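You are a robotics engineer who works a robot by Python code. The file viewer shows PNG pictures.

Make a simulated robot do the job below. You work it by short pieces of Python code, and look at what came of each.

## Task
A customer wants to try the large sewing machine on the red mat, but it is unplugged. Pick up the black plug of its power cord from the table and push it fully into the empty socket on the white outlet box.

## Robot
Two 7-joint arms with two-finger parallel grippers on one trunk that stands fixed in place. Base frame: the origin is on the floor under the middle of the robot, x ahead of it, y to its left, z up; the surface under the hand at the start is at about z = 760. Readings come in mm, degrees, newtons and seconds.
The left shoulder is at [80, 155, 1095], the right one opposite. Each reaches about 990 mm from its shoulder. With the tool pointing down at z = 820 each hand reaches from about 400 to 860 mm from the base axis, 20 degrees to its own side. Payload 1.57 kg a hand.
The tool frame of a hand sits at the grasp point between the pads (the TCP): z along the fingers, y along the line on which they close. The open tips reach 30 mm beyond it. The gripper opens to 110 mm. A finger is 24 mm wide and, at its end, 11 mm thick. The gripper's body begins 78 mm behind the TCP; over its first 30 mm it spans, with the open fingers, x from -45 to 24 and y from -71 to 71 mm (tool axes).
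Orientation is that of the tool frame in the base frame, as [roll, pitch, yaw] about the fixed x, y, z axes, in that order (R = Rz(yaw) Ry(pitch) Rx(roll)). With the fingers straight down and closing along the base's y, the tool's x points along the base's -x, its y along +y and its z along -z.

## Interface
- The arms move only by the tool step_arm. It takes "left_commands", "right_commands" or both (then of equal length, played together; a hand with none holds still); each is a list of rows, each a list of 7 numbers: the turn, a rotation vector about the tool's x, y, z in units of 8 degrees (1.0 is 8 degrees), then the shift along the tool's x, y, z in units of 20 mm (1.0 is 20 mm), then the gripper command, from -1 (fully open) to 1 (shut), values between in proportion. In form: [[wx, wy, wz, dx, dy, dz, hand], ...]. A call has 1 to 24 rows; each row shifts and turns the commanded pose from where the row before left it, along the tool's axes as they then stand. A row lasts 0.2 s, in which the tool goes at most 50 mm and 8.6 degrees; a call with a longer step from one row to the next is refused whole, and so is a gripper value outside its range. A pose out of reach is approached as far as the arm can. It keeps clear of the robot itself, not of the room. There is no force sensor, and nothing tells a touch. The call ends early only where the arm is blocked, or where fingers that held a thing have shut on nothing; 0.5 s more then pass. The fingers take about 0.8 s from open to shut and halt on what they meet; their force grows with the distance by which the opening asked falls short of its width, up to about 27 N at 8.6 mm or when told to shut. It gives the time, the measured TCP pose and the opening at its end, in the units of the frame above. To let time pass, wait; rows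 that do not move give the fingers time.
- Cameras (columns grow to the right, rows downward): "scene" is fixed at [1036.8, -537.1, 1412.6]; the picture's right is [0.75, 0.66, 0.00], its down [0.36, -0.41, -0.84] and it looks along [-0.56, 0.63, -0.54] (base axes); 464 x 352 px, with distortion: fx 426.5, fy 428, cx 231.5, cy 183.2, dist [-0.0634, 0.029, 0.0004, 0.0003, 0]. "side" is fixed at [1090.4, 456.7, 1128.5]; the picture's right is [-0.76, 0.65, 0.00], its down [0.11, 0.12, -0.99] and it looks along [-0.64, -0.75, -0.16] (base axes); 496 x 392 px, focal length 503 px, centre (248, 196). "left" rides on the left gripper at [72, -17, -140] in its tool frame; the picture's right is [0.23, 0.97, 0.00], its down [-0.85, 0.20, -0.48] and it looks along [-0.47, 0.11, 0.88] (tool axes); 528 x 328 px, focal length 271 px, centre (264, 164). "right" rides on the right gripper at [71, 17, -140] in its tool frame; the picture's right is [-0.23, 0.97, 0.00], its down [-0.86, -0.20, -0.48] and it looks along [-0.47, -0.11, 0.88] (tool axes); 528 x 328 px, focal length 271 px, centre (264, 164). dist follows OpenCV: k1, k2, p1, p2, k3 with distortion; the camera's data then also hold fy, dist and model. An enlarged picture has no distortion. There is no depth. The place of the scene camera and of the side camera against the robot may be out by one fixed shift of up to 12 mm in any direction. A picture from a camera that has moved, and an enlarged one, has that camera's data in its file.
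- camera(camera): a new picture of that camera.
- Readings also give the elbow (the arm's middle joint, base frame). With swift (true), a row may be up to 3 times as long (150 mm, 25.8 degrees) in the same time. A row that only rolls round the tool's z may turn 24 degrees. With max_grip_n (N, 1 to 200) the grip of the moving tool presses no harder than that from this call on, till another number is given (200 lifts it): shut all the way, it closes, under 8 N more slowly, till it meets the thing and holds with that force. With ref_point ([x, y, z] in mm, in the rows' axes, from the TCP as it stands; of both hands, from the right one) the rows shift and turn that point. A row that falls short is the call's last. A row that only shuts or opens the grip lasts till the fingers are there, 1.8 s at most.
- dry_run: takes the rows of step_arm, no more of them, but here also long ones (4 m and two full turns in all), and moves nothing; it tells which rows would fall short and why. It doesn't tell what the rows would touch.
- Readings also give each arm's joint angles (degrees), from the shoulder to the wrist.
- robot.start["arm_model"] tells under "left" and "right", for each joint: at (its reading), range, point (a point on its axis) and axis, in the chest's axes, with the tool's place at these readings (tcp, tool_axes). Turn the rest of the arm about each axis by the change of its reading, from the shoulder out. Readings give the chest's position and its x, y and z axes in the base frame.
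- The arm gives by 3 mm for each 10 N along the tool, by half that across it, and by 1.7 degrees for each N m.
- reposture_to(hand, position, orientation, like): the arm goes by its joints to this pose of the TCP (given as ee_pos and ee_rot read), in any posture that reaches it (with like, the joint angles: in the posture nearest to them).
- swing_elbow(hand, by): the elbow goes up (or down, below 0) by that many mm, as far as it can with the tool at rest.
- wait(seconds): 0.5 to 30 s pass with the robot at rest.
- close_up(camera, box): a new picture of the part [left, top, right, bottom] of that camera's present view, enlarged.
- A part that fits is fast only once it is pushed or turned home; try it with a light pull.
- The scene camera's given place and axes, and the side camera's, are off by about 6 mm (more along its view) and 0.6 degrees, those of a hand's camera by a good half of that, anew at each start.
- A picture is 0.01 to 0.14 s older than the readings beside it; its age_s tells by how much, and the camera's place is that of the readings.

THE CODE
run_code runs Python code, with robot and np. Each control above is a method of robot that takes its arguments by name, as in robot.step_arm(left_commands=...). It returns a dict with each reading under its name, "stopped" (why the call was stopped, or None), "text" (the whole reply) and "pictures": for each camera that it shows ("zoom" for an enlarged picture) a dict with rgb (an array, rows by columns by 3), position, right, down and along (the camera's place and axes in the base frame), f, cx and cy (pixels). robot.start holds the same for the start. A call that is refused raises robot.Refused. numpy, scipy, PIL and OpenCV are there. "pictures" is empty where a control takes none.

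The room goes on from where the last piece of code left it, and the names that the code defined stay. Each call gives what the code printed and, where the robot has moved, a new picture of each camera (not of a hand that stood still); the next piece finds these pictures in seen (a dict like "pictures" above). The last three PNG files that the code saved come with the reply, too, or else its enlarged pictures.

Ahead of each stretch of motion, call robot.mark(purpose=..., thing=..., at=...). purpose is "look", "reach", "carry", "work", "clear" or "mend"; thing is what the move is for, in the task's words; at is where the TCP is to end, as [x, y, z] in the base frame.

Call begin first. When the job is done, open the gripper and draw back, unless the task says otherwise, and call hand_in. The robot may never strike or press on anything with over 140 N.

Request:
begin()

```text
The code runs in /workdir/runs/start0.
time: 0.0
left_ee_pos: [557.9, 98.2, 1194.0]
left_ee_rot: [180.0, -0.1, 180.0]
left_width: 110.0
left_joint angles: [-12.4, 15.0, 0.9, 87.6, -9.3, 79.5, 15.2]
left_elbow: [215.7, 183.4, 1464.7]
right_ee_pos: [627.8, -290.9, 1140.9]
right_ee_rot: [-179.9, 0.0, 180.0]
right_width: 109.9
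right_joint angles: [7.9, 25.1, -1.7, 76.0, -8.5, 77.4, -7.7]
right_elbow: [278.3, -236.5, 1424.5]
chest position: [84.4, -0.6, 1094.3]
chest axes: [[1.0, 0.0, -0.0032], [0.0, 1.0, 0.0004], [0.0032, -0.0004, 1.0]]
at 0 s; pictures: scene, right, left, side
```

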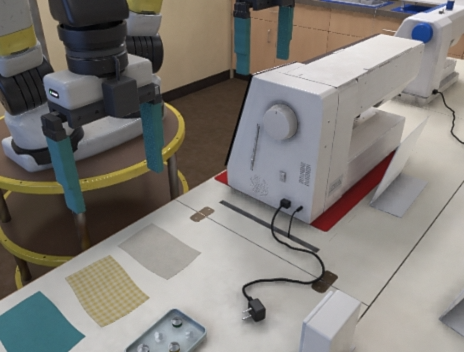

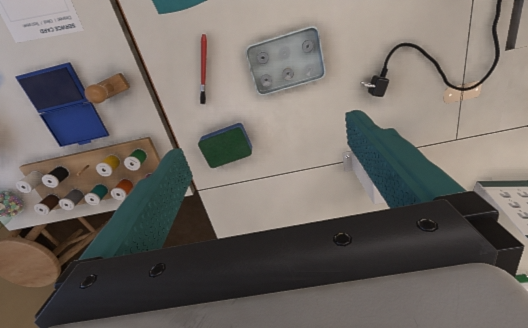

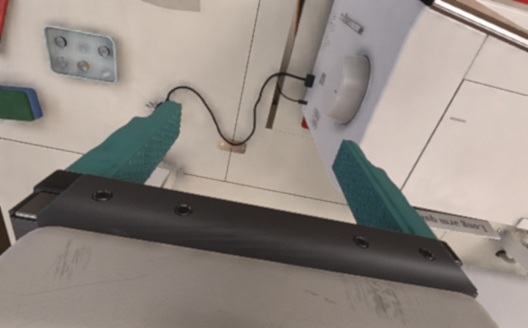

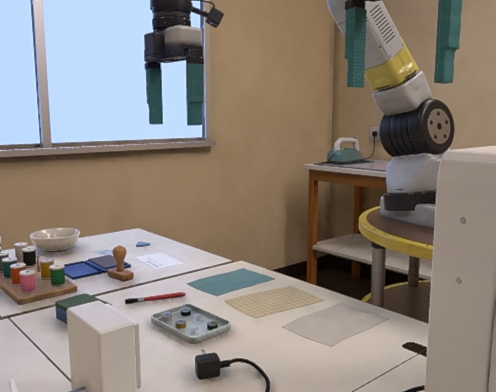

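```python
import cv2, json
from PIL import Image
print(robot.start.keys())
print(robot.start['arm_model'])
P0=robot.start['pictures']
for k,v in P0.items():
    print(k,{a:b for a,b in v.items() if a!='rgb'})
z1=robot.close_up(camera='scene',box=[220,260,370,352])
z2=robot.close_up(camera='side',box=[50,280,280,392])
z3=robot.close_up(camera='right',box=[330,40,450,130])
print(z1['text'])
```

```text
dict_keys(['stopped', 'text', 'time', 'left_ee_pos', 'left_ee_rot', 'left_width', 'left_joint angles', 'left_elbow', 'right_ee_pos', 'right_ee_rot', 'right_width', 'right_joint angles', 'right_elbow', 'chest position', 'chest axes', 'pictures', 'arm_model'])
{'left': {'at': [-12.42, 14.99, 0.93, 87.64, -9.34, 79.51, 15.19], 'range': [[-129.0, 129.0], [-84.0, 118.0], [-147.0, 147.0], [2.0, 147.0], [-164.0, 164.0], [-115.0, 115.0], [-172.0, 172.0]], 'point': [[-3.1, 131.5, -147.8], [-3.6, 155.4, 0.3], [25.8, 167.1, 113.7], [130.5, 184.3, 369.8], [244.4, 159.8, 387.5], [469.1, 98.9, 345.7], [469.4, 98.9, 275.7]], 'axis': [[-0.0032, 0.1597, 0.9872], [0.2156, 0.9641, -0.1553], [-0.2495, -0.0993, -0.9632], [0.2308, 0.96, -0.1588], [-0.9499, 0.2576, 0.1767], [0.2619, 0.9651, 0.0011], [-0.0055, 0.0004, 1.0]], 'slides': [False, False, False, False, False, False, False], 'tcp': [470.4, 98.8, 102.7], 'tool_axes': [[-1.0, -0.0001, -0.0055], [-0.0001, 1.0, -0.0004], [0.0055, -0.0004, -1.0]]}, 'right': {'at': [7.87, 25.12, -1.73, 75.99, -8.51, 77.39, -7.69], 'range': [[-129.0, 129.0], [-84.0, 118.0], [-147.0, 147.0], [2.0, 147.0], [-164.0, 164.0], [-115.0, 115.0], [-172.0, 172.0]], 'point': [[-3.1, -130.7, -147.7], [-3.6, -154.6, 0.4], [45.6, -178.3, 104.7], [194.7, -236.8, 331.0], [309.7, -258.0, 344.5], [538.8, -288.9, 294.2], [539.1, -288.9, 224.2]], 'axis': [[0.0032, 0.1589, -0.9873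], [0.1363, 0.978, 0.1579], [0.4177, -0.2013, 0.886], [0.1634, 0.9759, 0.1447], [0.9683, -0.1305, -0.2128], [0.1336, 0.991, 0.0001], [0.0056, -0.0006, -1.0]], 'slides': [False, False, False, False, False, False, False], 'tcp': [540.1, -289.0, 51.2], 'tool_axes': [[-1.0, -0.0002, -0.0056], [-0.0002, 1.0, -0.0006], [0.0056, -0.0006, -1.0]]}}
scene {'position': array([1036.8, -537.1, 1412.6]), 'right': array([0.7496, 0.6619, 0.    ]), 'down': array([ 0.3606, -0.4083, -0.8386]), 'along': array([-0.5551,  0.6286, -0.5447]), 'f': 426.5, 'cx': 231.5, 'cy': 183.2, 'fy': 428.0, 'dist': array([-0.0634,  0.029 ,  0.0004,  0.0003,  0.    ]), 'model': 'radial', 'age_s': 0.094}
right {'position': array([ 554.1, -274. , 1281.4]), 'right': array([2.267e-01, 9.740e-01, 4.000e-04]), 'down': array([ 0.8551, -0.1991,  0.4787]), 'along': array([ 0.4663, -0.1082, -0.8779]), 'f': 270.7, 'cx': 264.0, 'cy': 164.0, 'age_s': 0.095}
left {'position': array([ 486.5,   81.1, 1332.5]), 'right': array([-0.2276,  0.9737,  0.001 ]), 'down': array([0.8562, 0.1996, 0.4765]), 'along': array([ 0.4638,  0.1093, -0.8792]), 'f': 270.7, 'cx': 264.0, 'cy': 164.0, 'age_s': 0.085}
side {'position': array([1090.4,  456.7, 1128.5]), 'right': array([-0.7604,  0.6495,  0.    ]), 'down': array([ 0.1052,  0.1232, -0.9868]), 'along': array([-0.6409, -0.7503, -0.162 ]), 'f': 503.0, 'cx': 248.0, 'cy': 196.0, 'age_s': 0.107}
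3.05 times; it has an f, cx and cy of its own
at 0 s; pictures: 002_zoom.png, 003_zoom.png, 004_zoom.png
```

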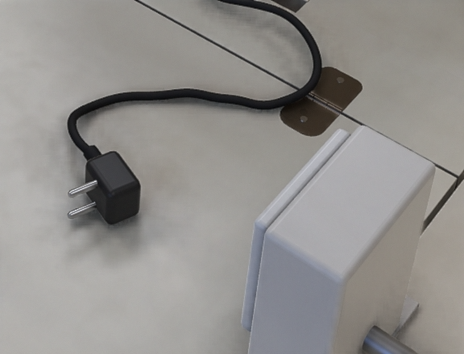

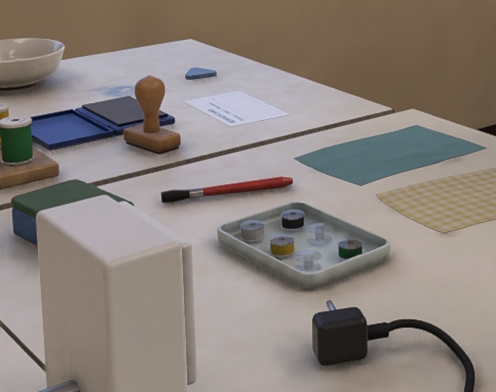

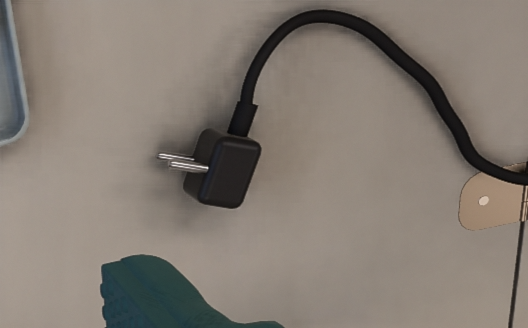

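```python
from scipy.spatial.transform import Rotation as Rot
def ray(p,u,v):
    if 'dist' in p and p.get('dist') is not None:
        K=np.array([[p['f'],0,p['cx']],[0,p.get('fy',p['f']),p['cy']],[0,0,1]])
        x,y=cv2.undistortPoints(np.array([[[u,v]]],float),K,np.array(p['dist']))[0,0]
    else:
        x=(u-p['cx'])/p['f']; y=(v-p['cy'])/p.get('fy',p['f'])
    d=np.array(p['along'])+x*np.array(p['right'])+y*np.array(p['down'])
    return np.array(p['position'],float),d/np.linalg.norm(d)
def onz(p,u,v,z):
    o,d=ray(p,u,v); return o+d*(z-o[2])/d[2]
def tri(*obs):
    A=np.zeros((3,3));b=np.zeros(3);rs=[]
    for p,u,v in obs:
        o,d=ray(p,u,v);M=np.eye(3)-np.outer(d,d);A+=M;b+=M@o;rs.append((o,M))
    X=np.linalg.solve(A,b)
    return X,[float(np.linalg.norm(M@(X-o))) for o,M in rs]
def proj(p,X):
    q=np.array(X,float)-p['position']
    z=q@p['along'];x=q@p['right']/z;y=q@p['down']/z
    if 'dist' in p and p.get('dist') is not None:
        k1,k2,p1,p2,k3=p['dist'];r2=x*x+y*y;s=1+k1*r2+k2*r2*r2
        x,y=x*s+2*p1*x*y+p2*(r2+2*x*x),y*s+p1*(r2+2*y*y)+2*p2*x*y
    return np.array([p['cx']+p['f']*x,p['cy']+p.get('fy',p['f'])*y])
def zoom(cam,box):
    return robot.close_up(camera=cam,box=list(box))['pictures']['zoom']
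def save(p,name,s=2,gamma=1.0):
    im=p['rgb'] if isinstance(p,dict) else p
    im=(255*(im/255.)**gamma).astype(np.uint8)
    Image.fromarray(cv2.resize(im,None,fx=s,fy=s,interpolation=cv2.INTER_CUBIC)).save(name)
np.set_printoptions(precision=2,suppress=True)
Zs=zoom('scene',[230,285,290,330]); Zd=zoom('side',[180,335,250,390]); Zr=zoom('right',[345,62,410,103])
save(Zs,'a.png',2,0.7);save(Zd,'b.png',2,0.7);save(Zr,'c.png',2,0.7)
for z in (Zs,Zd,Zr): print({a:b for a,b in z.items() if a!='rgb'},z['rgb'].shape)
```

```text
{'position': array([1036.8, -537.1, 1412.6]), 'right': array([0.75, 0.66, 0.  ]), 'down': array([ 0.36, -0.41, -0.84]), 'along': array([-0.56,  0.63, -0.54]), 'f': 3272.8, 'cx': 11.7, 'cy': -778.8, 'age_s': 0.094} (354, 464, 3)
{'position': array([1090.4,  456.7, 1128.5]), 'right': array([-0.76,  0.65,  0.  ]), 'down': array([ 0.11,  0.12, -0.99]), 'along': array([-0.64, -0.75, -0.16]), 'f': 3564.1, 'cx': 481.8, 'cy': -983.8, 'age_s': 0.107} (392, 496, 3)
{'position': array([ 554.1, -274. , 1281.4]), 'right': array([0.23, 0.97, 0.  ]), 'down': array([ 0.86, -0.2 ,  0.48]), 'along': array([ 0.47, -0.11, -0.88]), 'f': 2165.7, 'cx': -644.0, 'cy': 816.0, 'age_s': 0.095} (328, 528, 3)
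at 0 s; pictures: a.png, b.png, c.png
```

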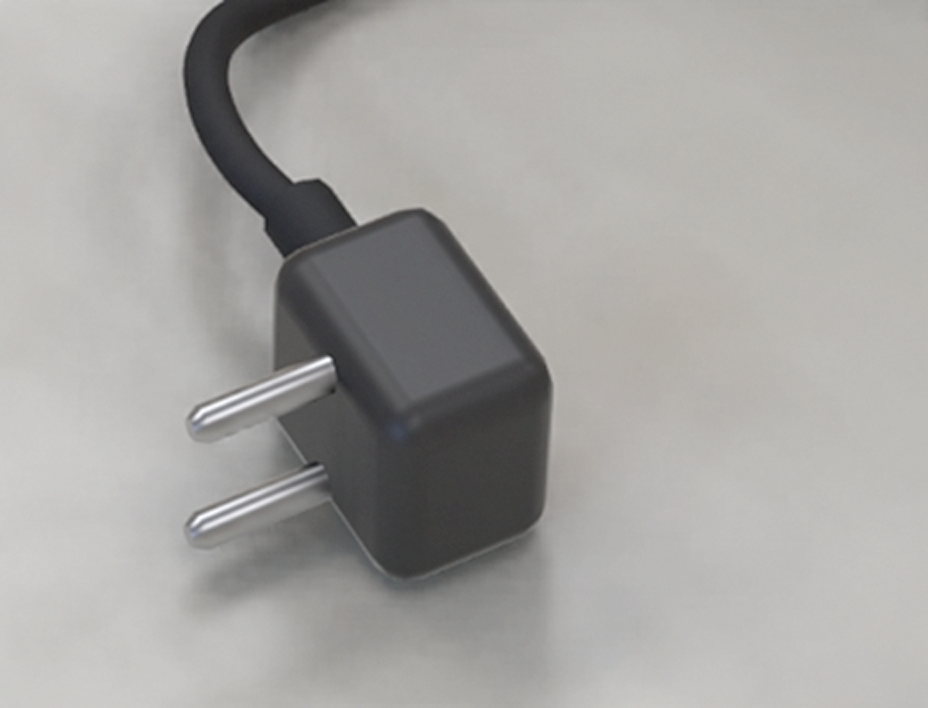

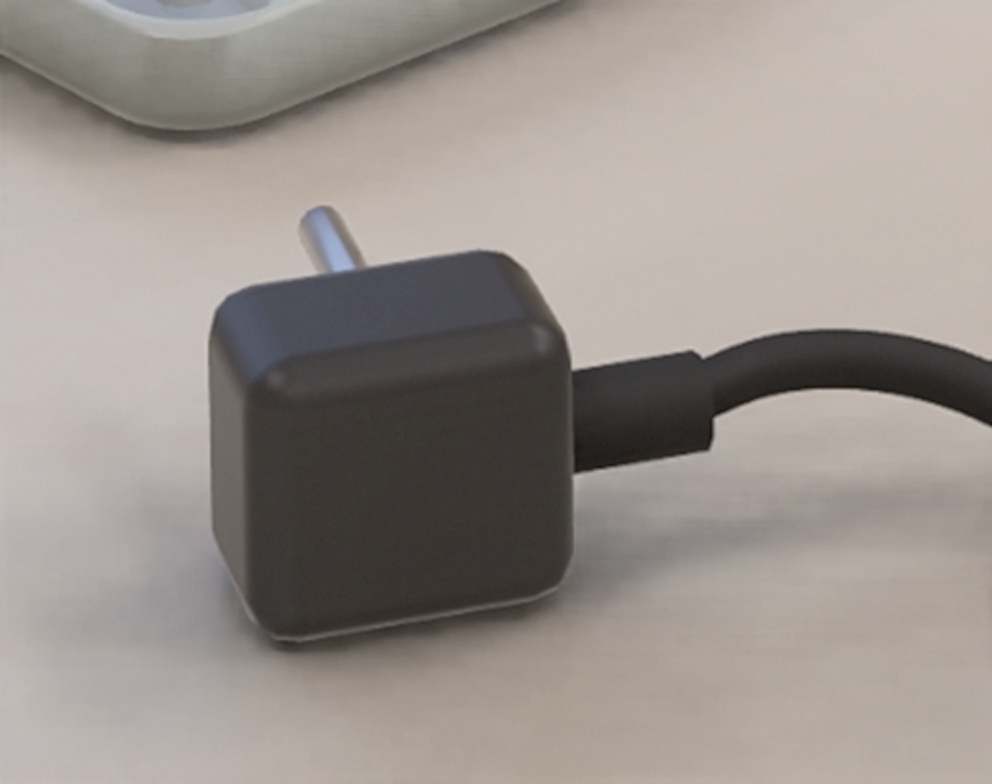

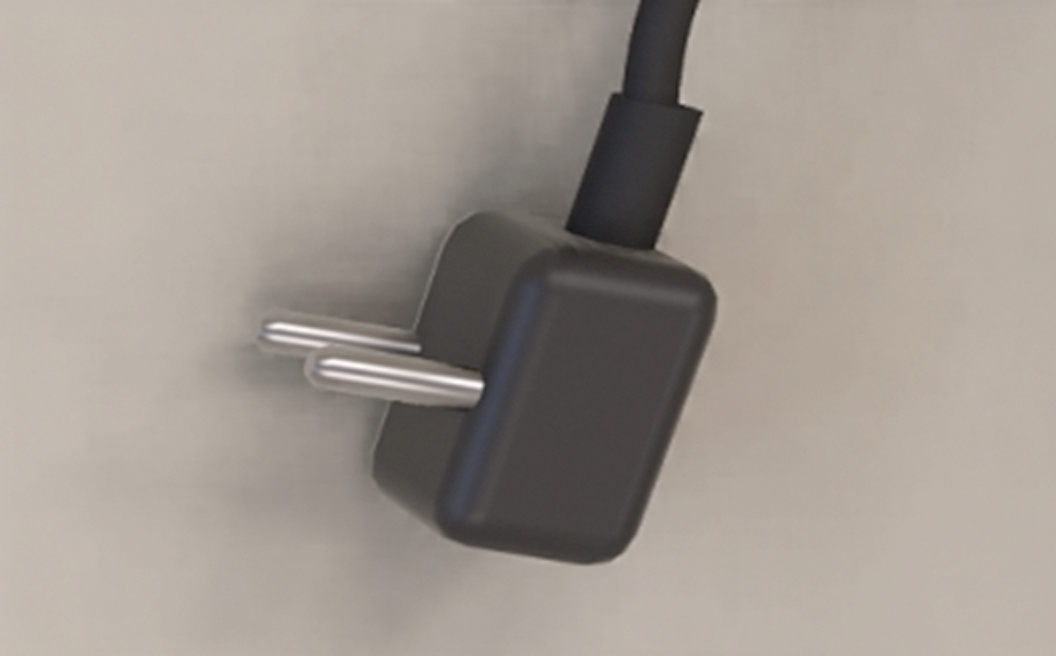

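```python
def h(p,u,v,s=2): return (p,(u+.5)/s-.5,(v+.5)/s-.5)
print('upper tip',tri(h(Zs,192,427),h(Zd,315,212),h(Zr,308,368)))
print('upper tip',tri(h(Zs,192,427),h(Zr,308,368)))
print('upper tip',tri(h(Zd,315,212),h(Zr,308,368)))
print('lower tip',tri(h(Zs,190,533),h(Zr,260,332)))
print('upper root',tri(h(Zs,332,372),h(Zr,484,390)))
print('lower root',tri(h(Zs,324,482),h(Zr,422,351)))
print('boot end',tri(h(Zs,292,208),h(Zd,705,398),h(Zr,656,104)))
print('top centre',tri(h(Zs,412,305),h(Zd,390,305),h(Zr,585,405)))
for uv in [(535,243),(722,275),(625,568),(430,535)]: print(onz(*h(Zr,*uv),795))
Bs=zoom('scene',[280,275,380,352]); Bd=zoom('side',[45,290,170,392]); Br=zoom('right',[320,130,440,215]); Bl=zoom('left',[130,140,220,205])
save(Bs,'a.png',2);save(Bd,'b.png',2);save(np.vstack([Br['rgb'],Bl['rgb'][:,:Br['rgb'].shape[1]]]) if Bl['rgb'].shape[1]>=Br['rgb'].shape[1] else Br,'c.png',2)
print(Br['rgb'].shape,Bl['rgb'].shape)
```

```text
upper tip (array([ 696.34, -121.11,  781.93]), [4.211082144657529, 8.312826654395458, 5.182142209277356])
upper tip (array([ 700.62, -124.  ,  782.51]), [1.3992461909188336, 1.3992461909187761])
upper tip (array([ 695.32, -119.66,  784.89]), [6.415263113771585, 6.415263113771861])
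lower tip (array([ 700.69, -123.67,  763.27]), [1.6800749657073664, 1.6800749657073026])
upper root (array([ 707.59, -105.04,  781.69]), [2.0294170847407247, 2.0294170847406305])
lower root (array([ 707.4 , -105.34,  761.87]), [2.1815573051743695, 2.181557305174473])
boot end (array([678.29, -78.63, 771.73]), [4.401656236548211, 8.398748166467769, 5.492066742969202])
top centre (array([706.86, -92.2 , 786.28]), [3.9528598877258547, 7.725441580150806, 4.67162672778284])
[ 689.64 -101.62  795.  ]
[697.73 -81.82 795.  ]
[728.18 -92.81 795.  ]
[ 719.4  -114.08  795.  ]
(328, 528, 3) (328, 528, 3)
at 0 s; pictures: a.png, b.png, c.png
```

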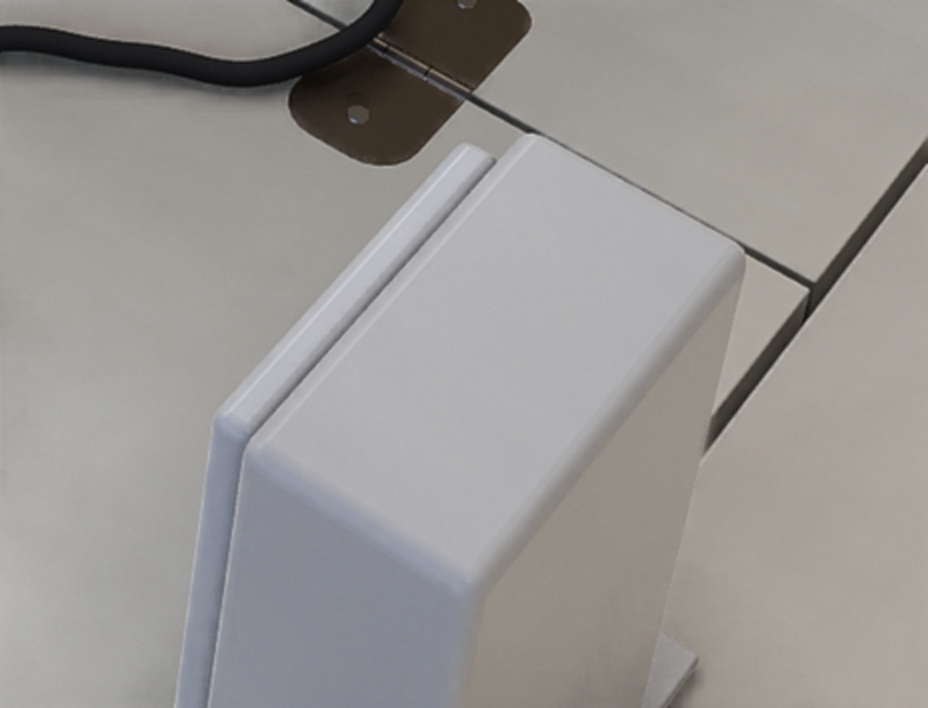

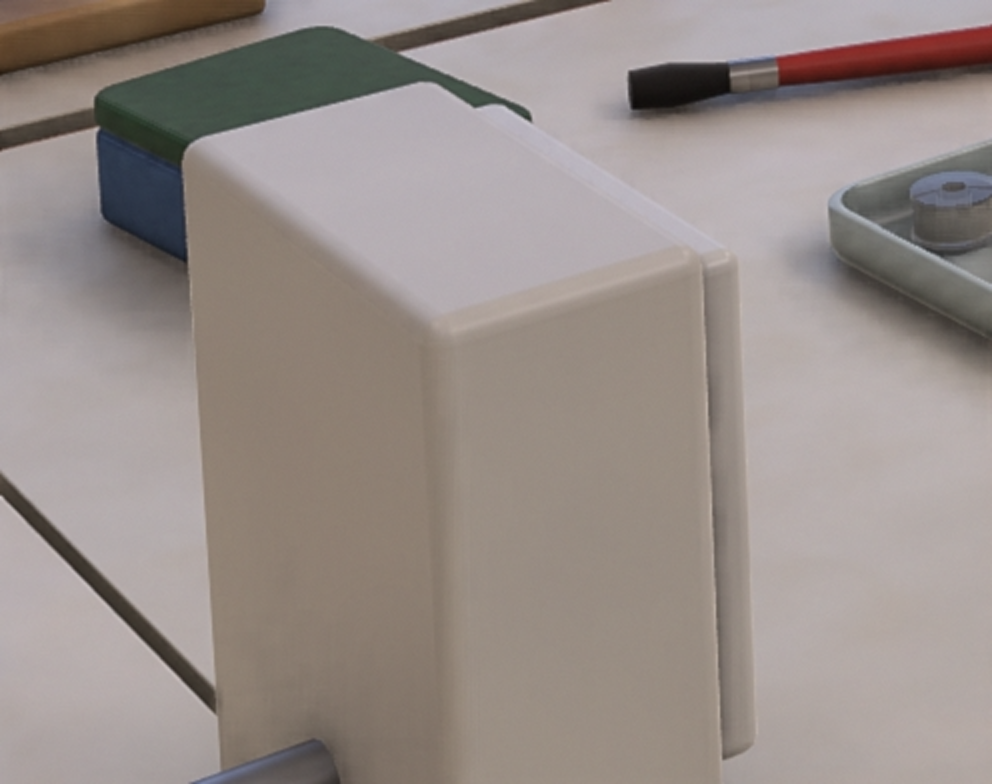

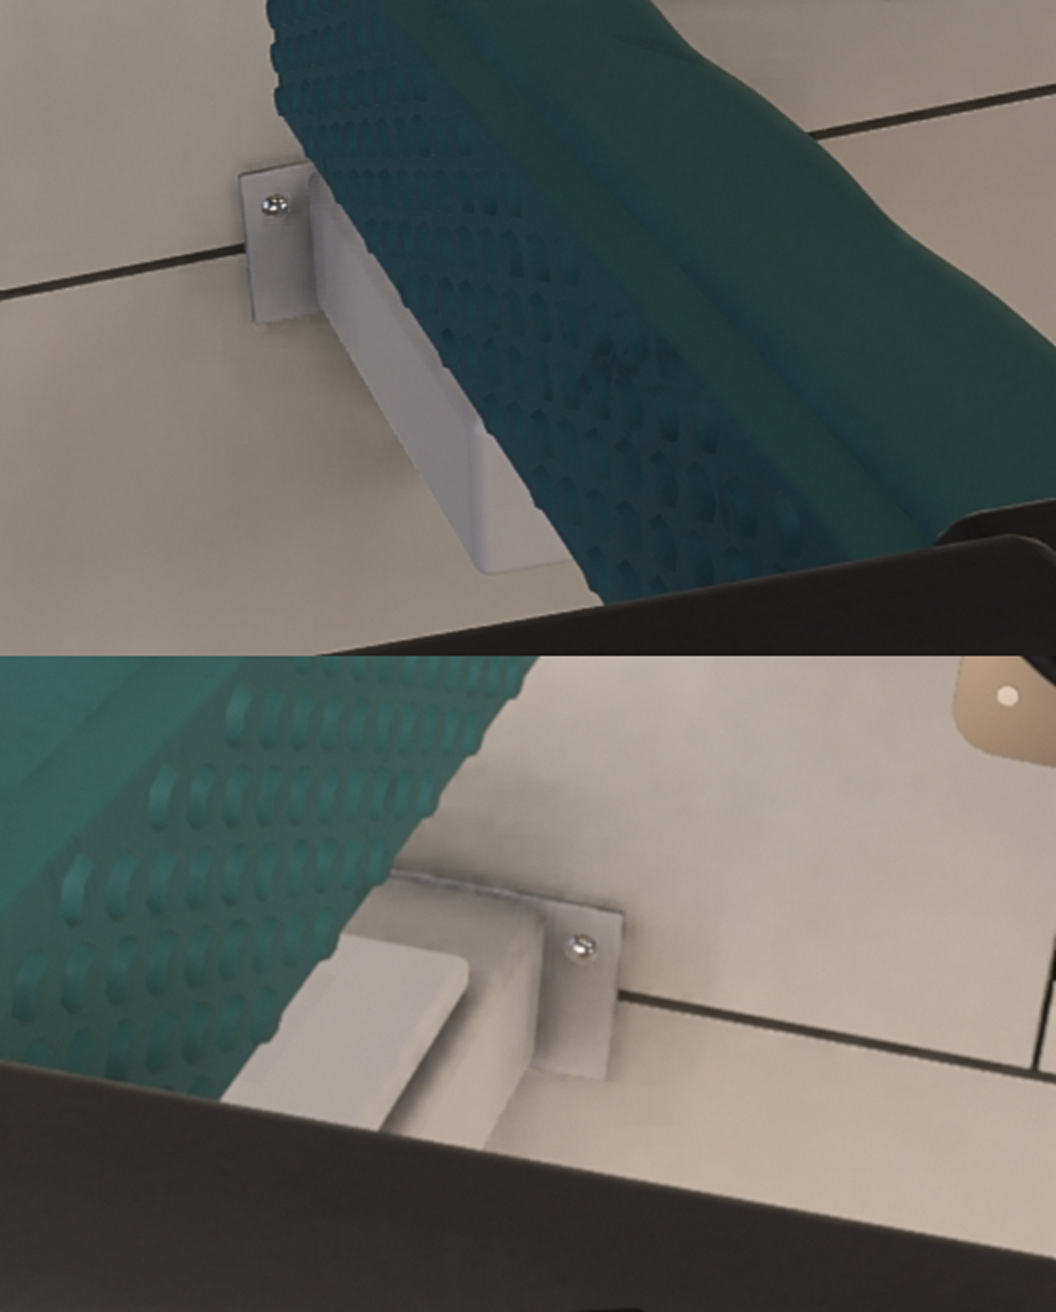

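```python
print('top -x,-y',tri(h(Bs,255,445),h(Bd,428,82),h(Br,478,420)))
print('top +x,-y',tri(h(Bs,470,582),h(Bd,190,145),h(Br,484,570)))
print('top +x,+y',tri(h(Bs,744,250),h(Bd,440,325)))
print('top -x,+y',tri(h(Bs,530,135),h(Bd,692,252)))
print('top -x,-y',tri(h(Bs,255,445),h(Bd,428,82)))
print('top +x,-y',tri(h(Bs,470,582),h(Bd,190,145)))
print('plate -y',tri(h(Bs,220,415),h(Bd,497,104)))
print('plate +y',tri(h(Bs,468,145),h(Bd,735,254)))
for uv in [(240,175),(253,321),(275,205)]: print(onz(*h(Br,*uv),760))
for uv in [(624,912-656),(607,1078-656),(582,947-656),(395,871-656)]: print(onz(*h(Bl,*uv),760))
Ls=zoom('left',[130,60,330,184]); save(Ls,'a.png',2)
Ss=zoom('scene',[220,170,380,340]); save(Ss,'b.png',2)
Lp=zoom('left',[135,80,190,115]); save(Lp,'c.png',2)
```

```text
top -x,-y (array([ 840.42, -145.64,  888.42]), [4.119810368265365, 7.426302995325034, 4.241747811160306])
top +x,-y (array([ 881.39, -146.05,  888.8 ]), [3.927614725330092, 7.920295037322777, 4.978872442362921])
top +x,+y (array([879.44, -50.02, 886.79]), [6.301848282298917, 6.301848282298951])
top -x,+y (array([838.16, -50.63, 886.26]), [5.512428702389458, 5.512428702389502])
top -x,-y (array([ 838.54, -142.97,  886.47]), [5.327650193911518, 5.32765019391171])
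top +x,-y (array([ 879.29, -143.01,  886.23]), [5.33309290105206, 5.333092901052015])
plate -y (array([ 828.79, -137.86,  881.52]), [5.380537972765796, 5.3805379727658424])
plate +y (array([828.72, -55.62, 881.38]), [5.833222692542187, 5.833222692542217])
[ 842.2  -167.72  760.  ]
[ 890.25 -168.35  760.  ]
[ 853.84 -159.03  760.  ]
[835.57 -33.63 760.  ]
[883.54 -33.45 760.  ]
[847.52 -42.59 760.  ]
[836.74 -87.46 760.  ]
at 0 s; pictures: a.png, b.png, c.png
```

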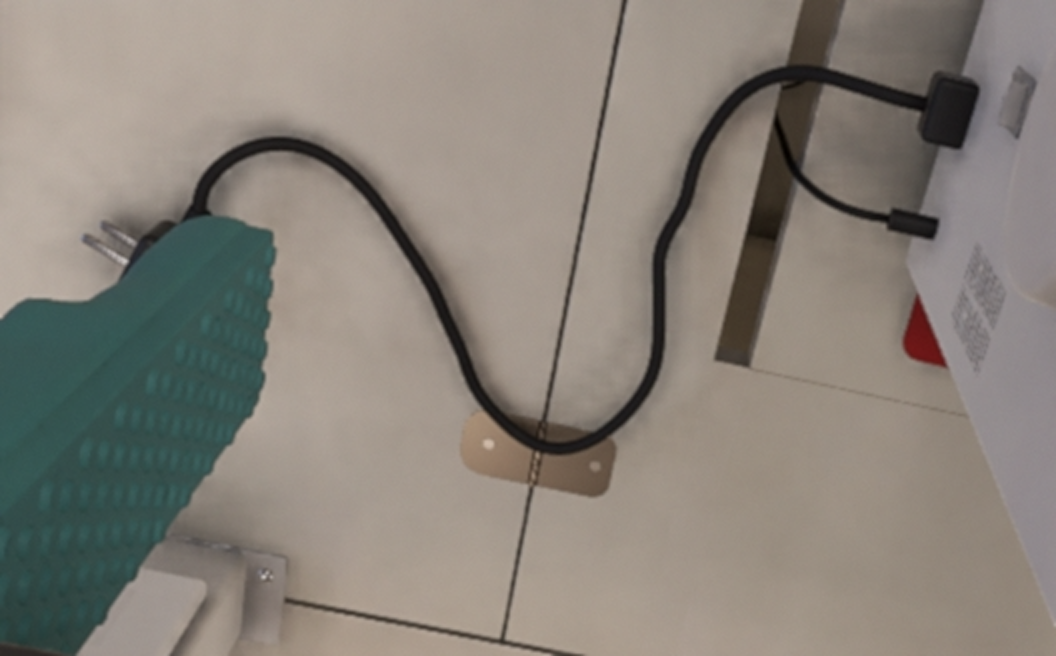

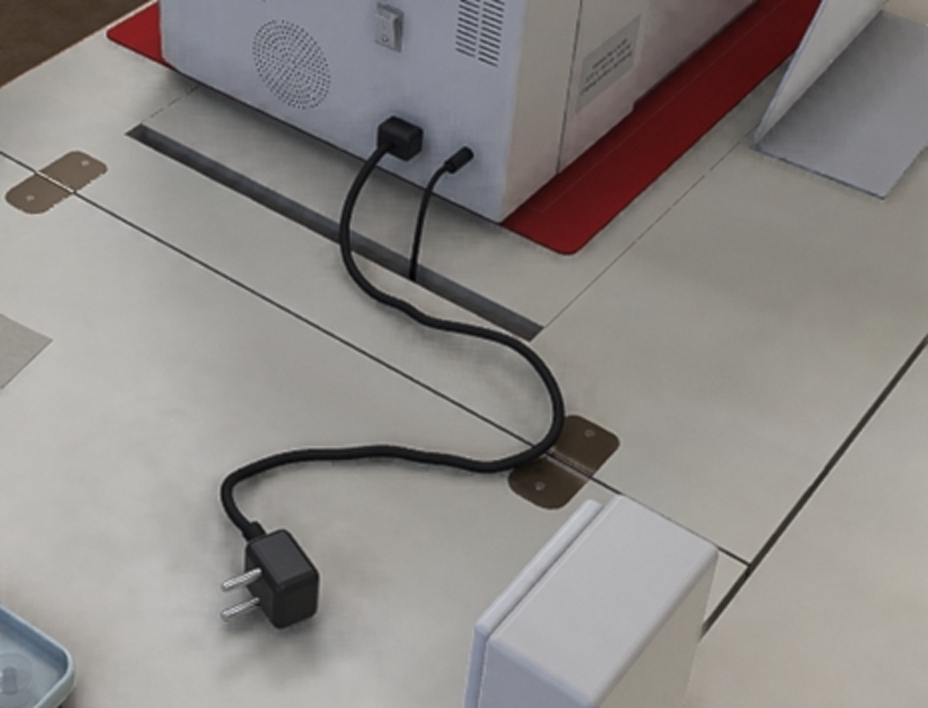

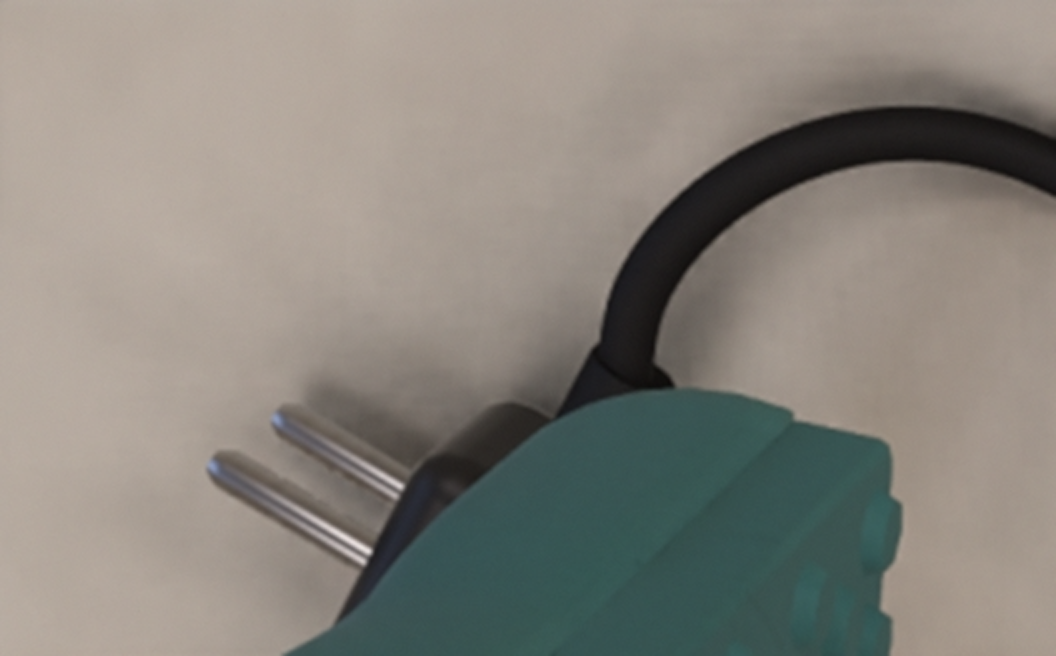

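```python
F1=zoom('scene',[20,100,200,230]); save(F1,'a.png',2,0.7)
F2=zoom('side',[130,55,220,135]); save(F2,'b.png',2,0.6)
F3=zoom('side',[330,0,480,110]); save(F3,'c.png',2,0.6)
print(tri(h(Lp,210,465),h(Zr,308,368)),tri(h(Lp,275,418),h(Zr,260,332)))
```

```text
(array([ 700.38, -121.88,  778.57]), [1.9901862864894428, 1.9901862864896147]) (array([ 700.26, -121.55,  760.07]), [2.06116085220934, 2.0611608522093863])
at 0 s; pictures: a.png, b.png, c.png
```

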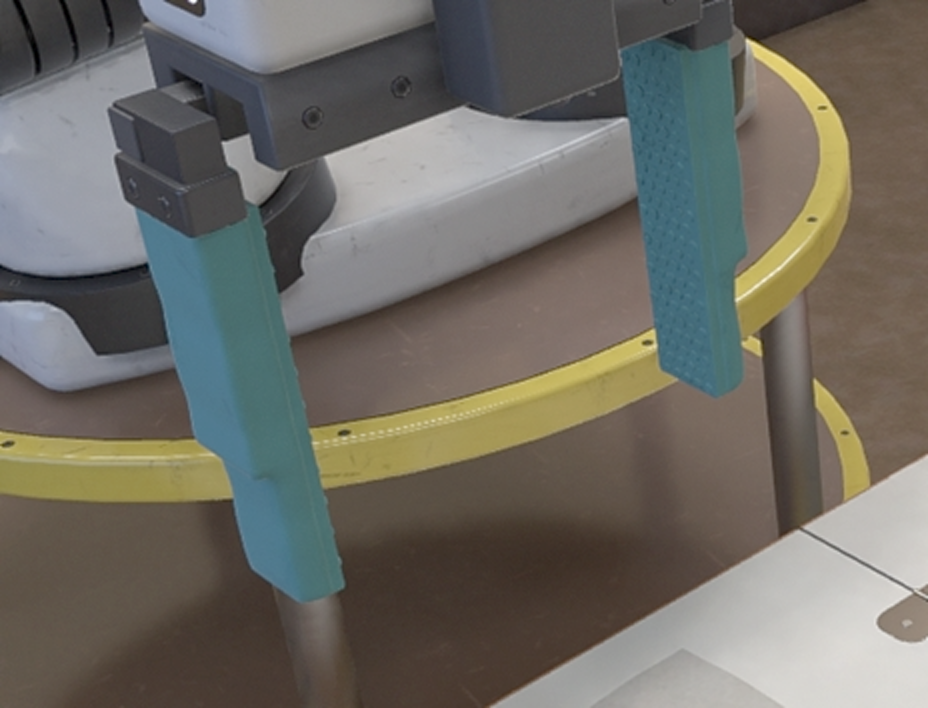

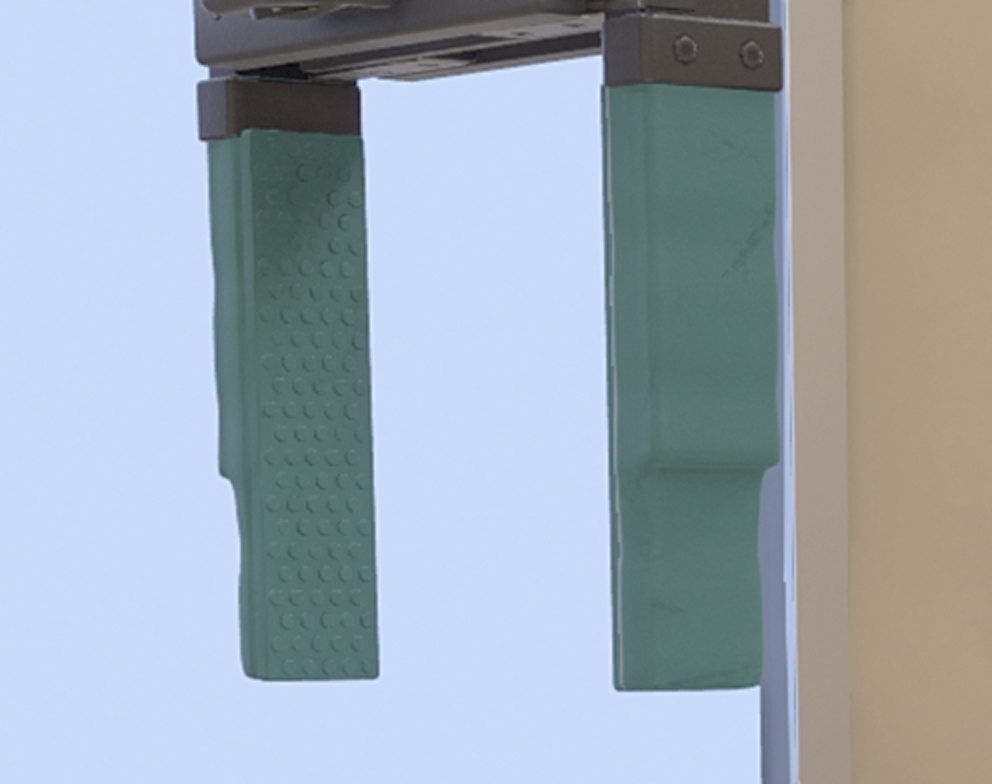

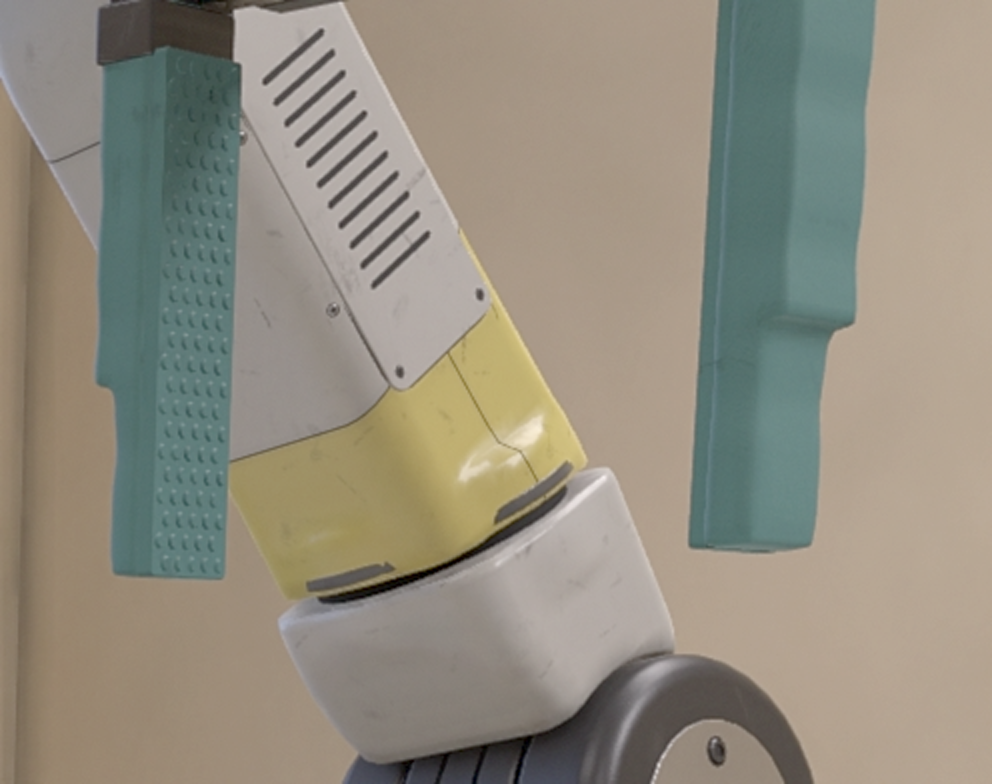

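```python
def Rm(rpy): return Rot.from_euler('xyz',rpy,degrees=True).as_matrix()
R0=np.diag([-1.,1,-1])
def Rtool(yaw,tilt):
    # -x_tool points along yaw; fingers lean forward by tilt
    return Rot.from_euler('z',yaw,degrees=True).as_matrix()@Rot.from_euler('y',-tilt,degrees=True).as_matrix()@R0
state={'p':np.array(robot.start['right_ee_pos'],float),'R':Rm(robot.start['right_ee_rot']),'g':-1.0}
def rows_from(poses,p=None,R=None):
    p=state['p'] if p is None else p; R=state['R'] if R is None else R
    rows=[]
    for (p1,R1,g) in poses:
        w=Rot.from_matrix(R.T@R1).as_rotvec(degrees=True)/8
        d=R.T@(np.array(p1)-p)/20
        rows.append([*map(float,w),*map(float,d),float(g)]);p=np.array(p1,float);R=R1
    return rows
def seg(p0,Ra,g0,p1,Rb,g1,n,ease=True):
    out=[];rv=Rot.from_matrix(Ra.T@Rb).as_rotvec()
    for i in range(1,n+1):
        t=i/n; s=(0.5*t+0.5*(3*t*t-2*t**3)) if ease else t
        out.append((np.array(p0)+(np.array(p1)-p0)*s,Ra@Rot.from_rotvec(rv*s).as_matrix(),g0+(g1-g0)*t))
    return out
def gw(w): return 1-2*w/110
print(Rtool(0,25))
for tilt in (0,15,25):
    Rg=Rtool(-111,tilt);Ri=Rtool(0,tilt)
    pg=np.array([710,-90,778])-30*Rg[:,2]; pi=np.array([815,-97,850])-30*Ri[:,2]
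    poses=[((668,-191,1020),Rtool(-55,tilt/2),0),(pg+[0,0,60],Rg,0),(pg,Rg,0),(pg+[0,0,60],Rg,0),(pi-[50,0,0],Ri,0),(pi,Ri,0),(pi+[15,0,0],Ri,0)]
    print(tilt,robot.dry_run(right_commands=rows_from(poses))['text'])
```

```text
[[-0.91  0.    0.42]
 [ 0.    1.    0.  ]
 [-0.42  0.   -0.91]]
0 right hand would fall short: row 7 (row 7: the arm is stretched; short by 8.0 mm and 0.0 degrees; no clear posture reaches the last pose from here; it does with the tool turned by [0.0, -15.0, 0.0] degrees about the base axes)
15 every row is in reach
25 every row is in reach
at 0 s; pictures: scene, side
```

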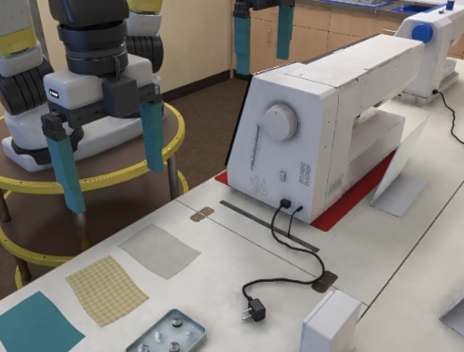

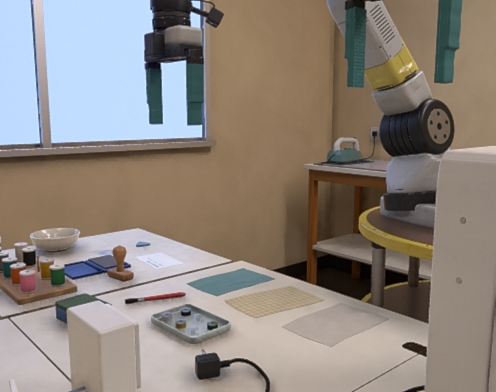

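```python
Rs=Rm(robot.start['right_ee_rot']); ps=np.array(robot.start['right_ee_pos'])
c=P0['right']
camT={'position':Rs.T@(c['position']-ps),'right':Rs.T@c['right'],'down':Rs.T@c['down'],'along':Rs.T@c['along']}
print(camT)
def camat(p,R):
    return dict(position=p+R@camT['position'],right=R@camT['right'],down=R@camT['down'],along=R@camT['along'],f=270.7,cx=264,cy=164)
for p,yaw,tilt,w in [((660,-190,1000),-50,8,85),((660,-170,980),-55,10,75),((665,-160,960),-60,10,70),((650,-170,980),-45,10,70)]:
    p=np.array(p,float);R=Rtool(yaw,tilt);c=camat(p,R)
    print(p,c['position'],'socket',proj(c,[829,-97,840]),'plug',proj(c,[708,-95,775]),'finger',proj(c,p+R@[12,w/2,30]),proj(c,p+R@[12,w/2+16,-40]))
```

```text
{'position': array([  73.7 ,   16.65, -140.53]), 'right': array([-0.23,  0.97, -0.  ]), 'down': array([-0.86, -0.2 , -0.48]), 'along': array([-0.47, -0.11,  0.88])}
[ 660. -190. 1000.] [ 613.27 -108.4  1128.9 ] socket [439.08  66.55] plug [333.53  -1.16] finger [323.76 111.66] [395.13 155.12]
[ 660. -170.  980.] [ 618.02  -81.   1105.6 ] socket [440.95  69.24] plug [323.91   5.62] finger [316.11 113.36] [382.85 157.55]
[ 665. -160.  960.] [ 630.93  -67.68 1085.6 ] socket [447.09  68.25] plug [315.72  11.05] finger [312.29 114.2 ] [376.76 158.76]
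[ 650. -170.  980.] [ 593.2   -89.65 1105.6 ] socket [432.81 103.35] plug [336.06  24.72] finger [312.29 114.2 ] [376.76 158.76]
at 0 s; pictures: none, as the robot has not moved
```

```python
log=[]
def go(poses,**kw):
    r=robot.step_arm(right_commands=rows_from(poses),**kw)
    state['p']=np.array(poses[-1][0],float);state['R']=poses[-1][1];state['g']=poses[-1][2]
    pm=np.array(r['right_ee_pos']);Rmm=Rm(r['right_ee_rot'])
    print('stopped',r['stopped'],'t',r['time'],'cmd',state['p'],'meas',pm,'rot err',Rot.from_matrix(Rmm@state['R'].T).as_rotvec(degrees=True),'w',r['right_width'],'q',r['right_joint angles'])
    log.append((dict(state),r))
    return r
def to(p,R=None,g=None,n=None,**kw):
    R=state['R'] if R is None else R; g=state['g'] if g is None else g
    p=np.array(p,float)
    if n is None:
        n=int(max(2,np.ceil(np.linalg.norm(p-state['p'])/30),np.ceil(np.degrees(Rot.from_matrix(state['R'].T@R).magnitude())/6.3)))
    return go(seg(state['p'],state['R'],state['g'],p,R,g,n),**kw)
robot.mark(purpose='reach',thing='black plug of the power cord',at=[713,-84,808])
r=to([655,-170,980],Rtool(-50,10),gw(75))
C1=robot.camera(camera='right')['pictures']['right']
print(C1['position'],camat(np.array(r['right_ee_pos']),Rm(r['right_ee_rot']))['position'])
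```

```text
stopped None t 3.0 cmd [ 655. -170.  980.] meas [ 653.5 -168.2  982.7] rot err [0.31 0.26 0.1 ] w 75.0 q [-14.4, 33.8, -14.6, 94.8, -12.0, 47.1, 59.7]
[ 603.9  -86.1 1107.5] [ 604.34  -83.96 1108.97]
at 3 s; pictures: scene, right, side
```

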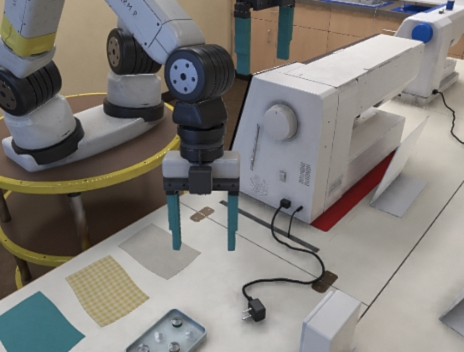

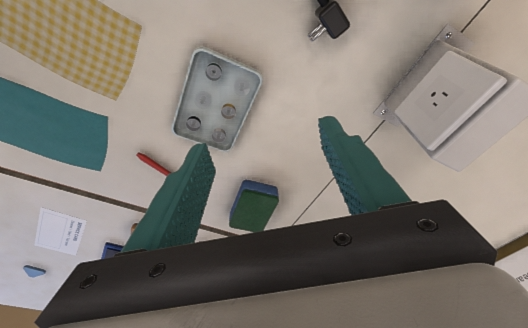

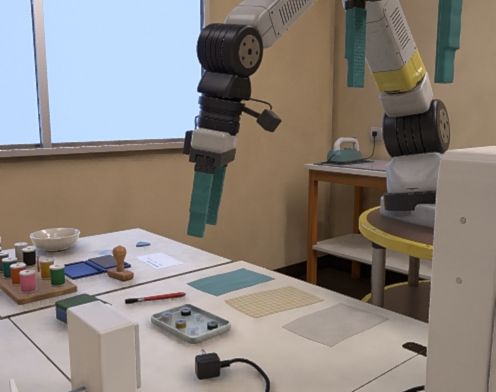

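```python
S1=zoom('right',[340,25,528,175]); save(S1,'a.png',2)
S1z=zoom('right',[402,74,478,121]); save(S1z,'b.png',2)
P1=zoom('right',[285,0,373,55]); save(P1,'c.png',2,0.7)
print(S1['rgb'].shape)
FS1=zoom('scene',[155,185,255,261]); FD1=zoom('side',[160,170,255,245])
```

```text
(328, 528, 3)
at 3 s; pictures: a.png, b.png, c.png
```

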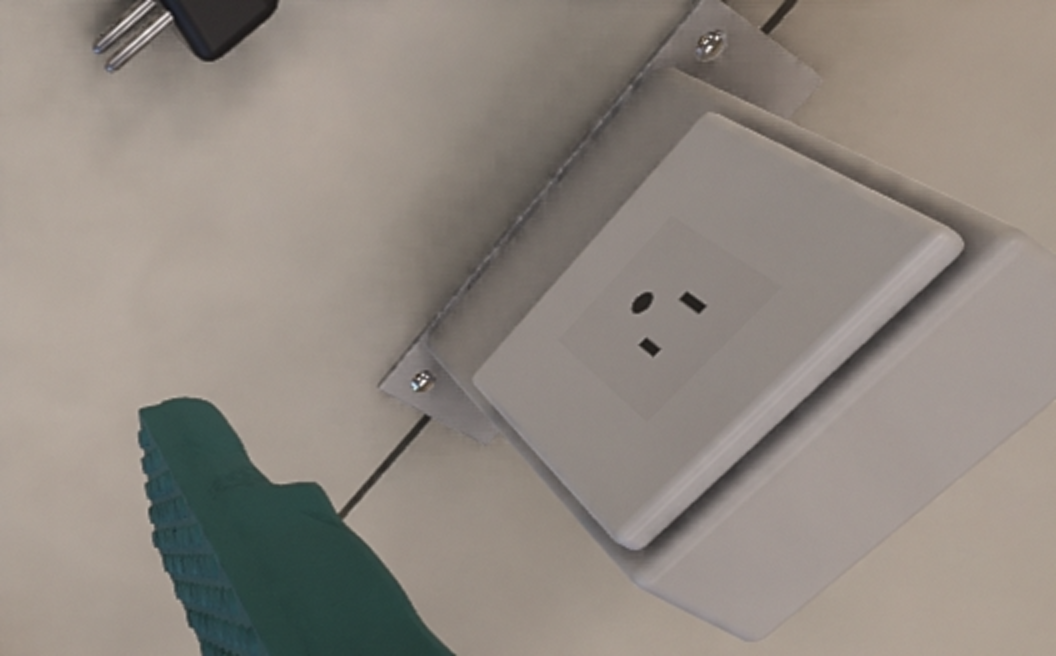

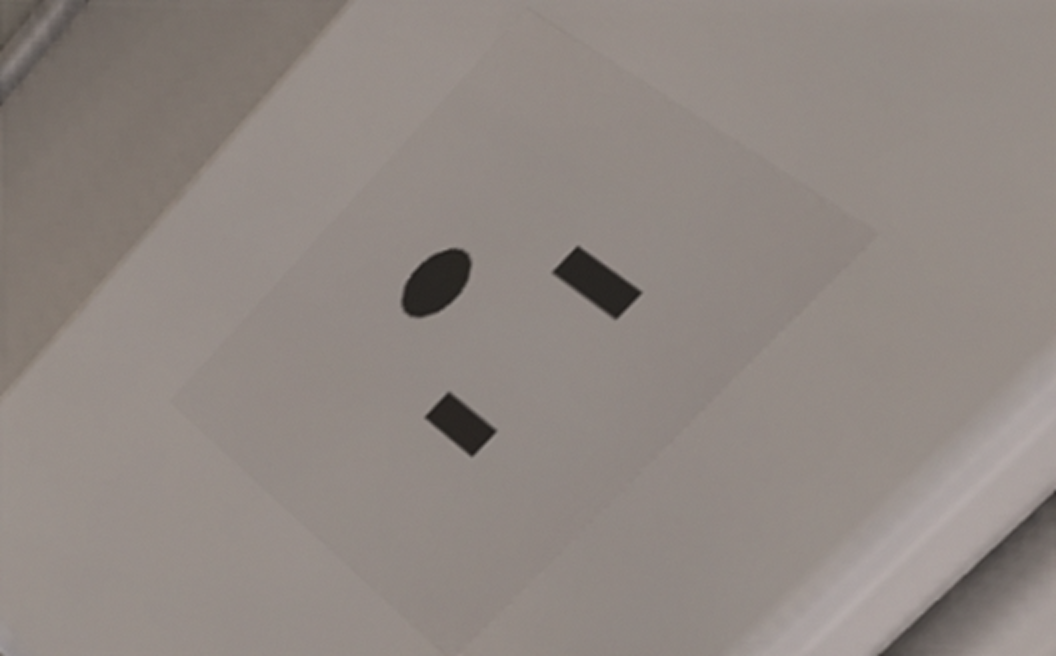

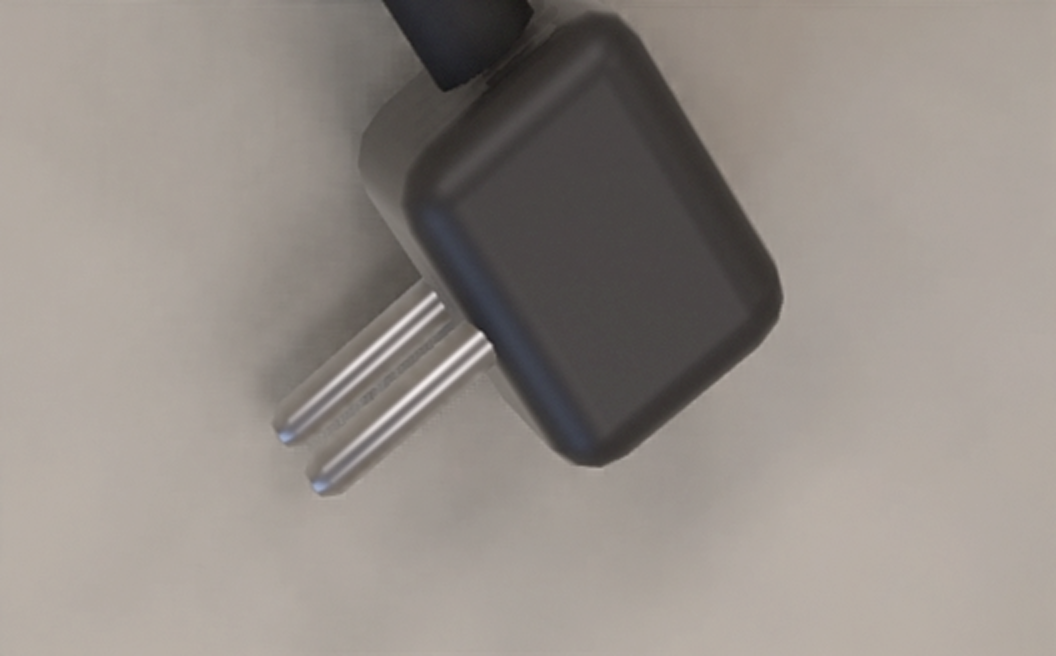

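```python
def onplane(p,u,v,X0,n):
    o,d=ray(p,u,v);n=np.array(n,float); return o+d*((np.array(X0)-o)@n)/(d@n)
print('screw -y',tri(h(S1,422,381),h(Br,275,205)))
print('screw +y',tri(h(S1,710,45),h(Bl,582,947-656)))
print('base corner',tri(h(S1,379,387),h(Br,240,175)))
print('top +x -y',tri(h(S1,755,636),h(Br,484,570)),tri(h(S1,755,636),h(Bs,470,582)))
print('top -x -y',tri(h(S1,645,580),h(Br,478,420)),tri(h(S1,645,580),h(Bs,255,445)))
print('plate',tri(h(S1,628,541),h(Bs,220,415)),tri(h(S1,955,237),h(Bs,468,145)))
print('upper tip',tri(h(P1,316,489),h(Zr,308,368)),tri(h(P1,316,489),h(Zs,192,427)),tri(h(P1,316,489),h(Lp,210,465)))
print('lower tip',tri(h(P1,281,438),h(Zr,260,332)),tri(h(P1,281,438),h(Zs,190,533)),tri(h(P1,281,438),h(Lp,275,418)))
for n,uv in dict(slotL=(597,282),slotR=(461,424),gnd=(437,283),a=(578,246),b=(642,293),c=(617,319),d=(553,272),e=(449,392),f=(497,431),g=(472,457),hh=(425,417),s1=(525,8),s2=(879,234),s3=(452,660),s4=(171,402)).items():
    print(n,onplane(*h(S1z,*uv),[829,0,0],[1,0,0]))
```

```text
screw -y (array([ 847.95, -161.19,  767.1 ]), [1.6223483005711639, 1.6223483005711716])
screw +y (array([858.13, -46.07, 747.3 ]), [2.2562381035664245, 2.256238103566404])
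base corner (array([ 837.3 , -169.42,  765.92]), [1.468694165733706, 1.4686941657336823])
top +x -y (array([ 882.72, -149.87,  891.53]), [1.5537507247650784, 1.5537507247651894]) (array([ 884.97, -149.74,  889.43]), [1.7677382852541033, 1.7677382852541554])
top -x -y (array([ 840.63, -149.43,  893.  ]), [0.5225165230249198, 0.5225165230249793]) (array([ 844.73, -149.63,  889.77]), [1.338900722765976, 1.3389007227659047])
plate (array([ 835.67, -144.76,  885.74]), [0.8099954688928372, 0.8099954688928206]) (array([836.32, -63.57, 885.66]), [0.2561800725411706, 0.2561800725412371])
upper tip (array([ 697.33, -125.25,  790.75]), [1.449006452508122, 1.4490064525083244]) (array([ 699.22, -125.63,  781.47]), [0.981698369263581, 0.9816983692635775]) (array([ 705.17, -128.92,  759.65]), [0.3293850413526822, 0.32938504135260044])
lower tip (array([ 696.96, -125.07,  773.29]), [1.605436879611664, 1.6054368796117617]) (array([ 699.11, -125.55,  762.06]), [1.0419352964963473, 1.0419352964961814]) (array([ 704.71, -128.59,  740.73]), [0.5309281516945313, 0.5309281516944457])
slotL [829.   -98.6  852.62]
slotR [ 829.   -111.2   852.62]
gnd [ 829.   -104.9   839.82]
a [829.   -97.47 848.48]
b [829.   -97.51 856.83]
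c [829.   -99.73 856.84]
d [829.   -99.75 848.45]
e [ 829.   -110.07  849.24]
f [ 829.   -110.06  855.94]
g [ 829.   -112.4   855.95]
hh [ 829.   -112.36  849.22]
s1 [829.   -86.71 825.57]
s2 [829.   -86.59 869.46]
s3 [ 829.   -123.26  869.28]
s4 [ 829.   -123.29  825.78]
at 3 s; pictures: none, as the robot has not moved
```

```python
def rectify(p,X0,eu,ev,ur,vr,s=8):
    us=np.arange(ur[0],ur[1],1/s);vs=np.arange(vr[0],vr[1],1/s)
    U,V=np.meshgrid(us,vs)
    X=np.array(X0,float)+U[...,None]*np.array(eu,float)+V[...,None]*np.array(ev,float)
    q=X-p['position'];z=q@p['along']
    mx=(p['cx']+p['f']*(q@p['right'])/z).astype(np.float32);my=(p['cy']+p['f']*(q@p['down'])/z).astype(np.float32)
    return cv2.remap(p['rgb'],mx,my,cv2.INTER_CUBIC)
a=rectify(S1,[829,-105,847],[0,-1,0],[0,0,-1],(-60,60),(-55,60),8); Image.fromarray(a).save('a.png')
ims=[zoom('right',[402,70,478,125]) for i in range(4)]
m=dict(ims[0]); m['rgb']=np.mean([i['rgb'].astype(np.float32) for i in ims],0)
b=rectify(m,[829,-105,847],[0,-1,0],[0,0,-1],(-26,26),(-26,26),16).mean(2)
med=np.median(b); Image.fromarray(np.clip((b-med)*12+128,0,255).astype(np.uint8)).save('b.png')
Image.fromarray(np.clip((b-20)*6,0,255).astype(np.uint8)).save('c.png')
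```

```text
at 3 s; pictures: a.png, b.png, c.png
```

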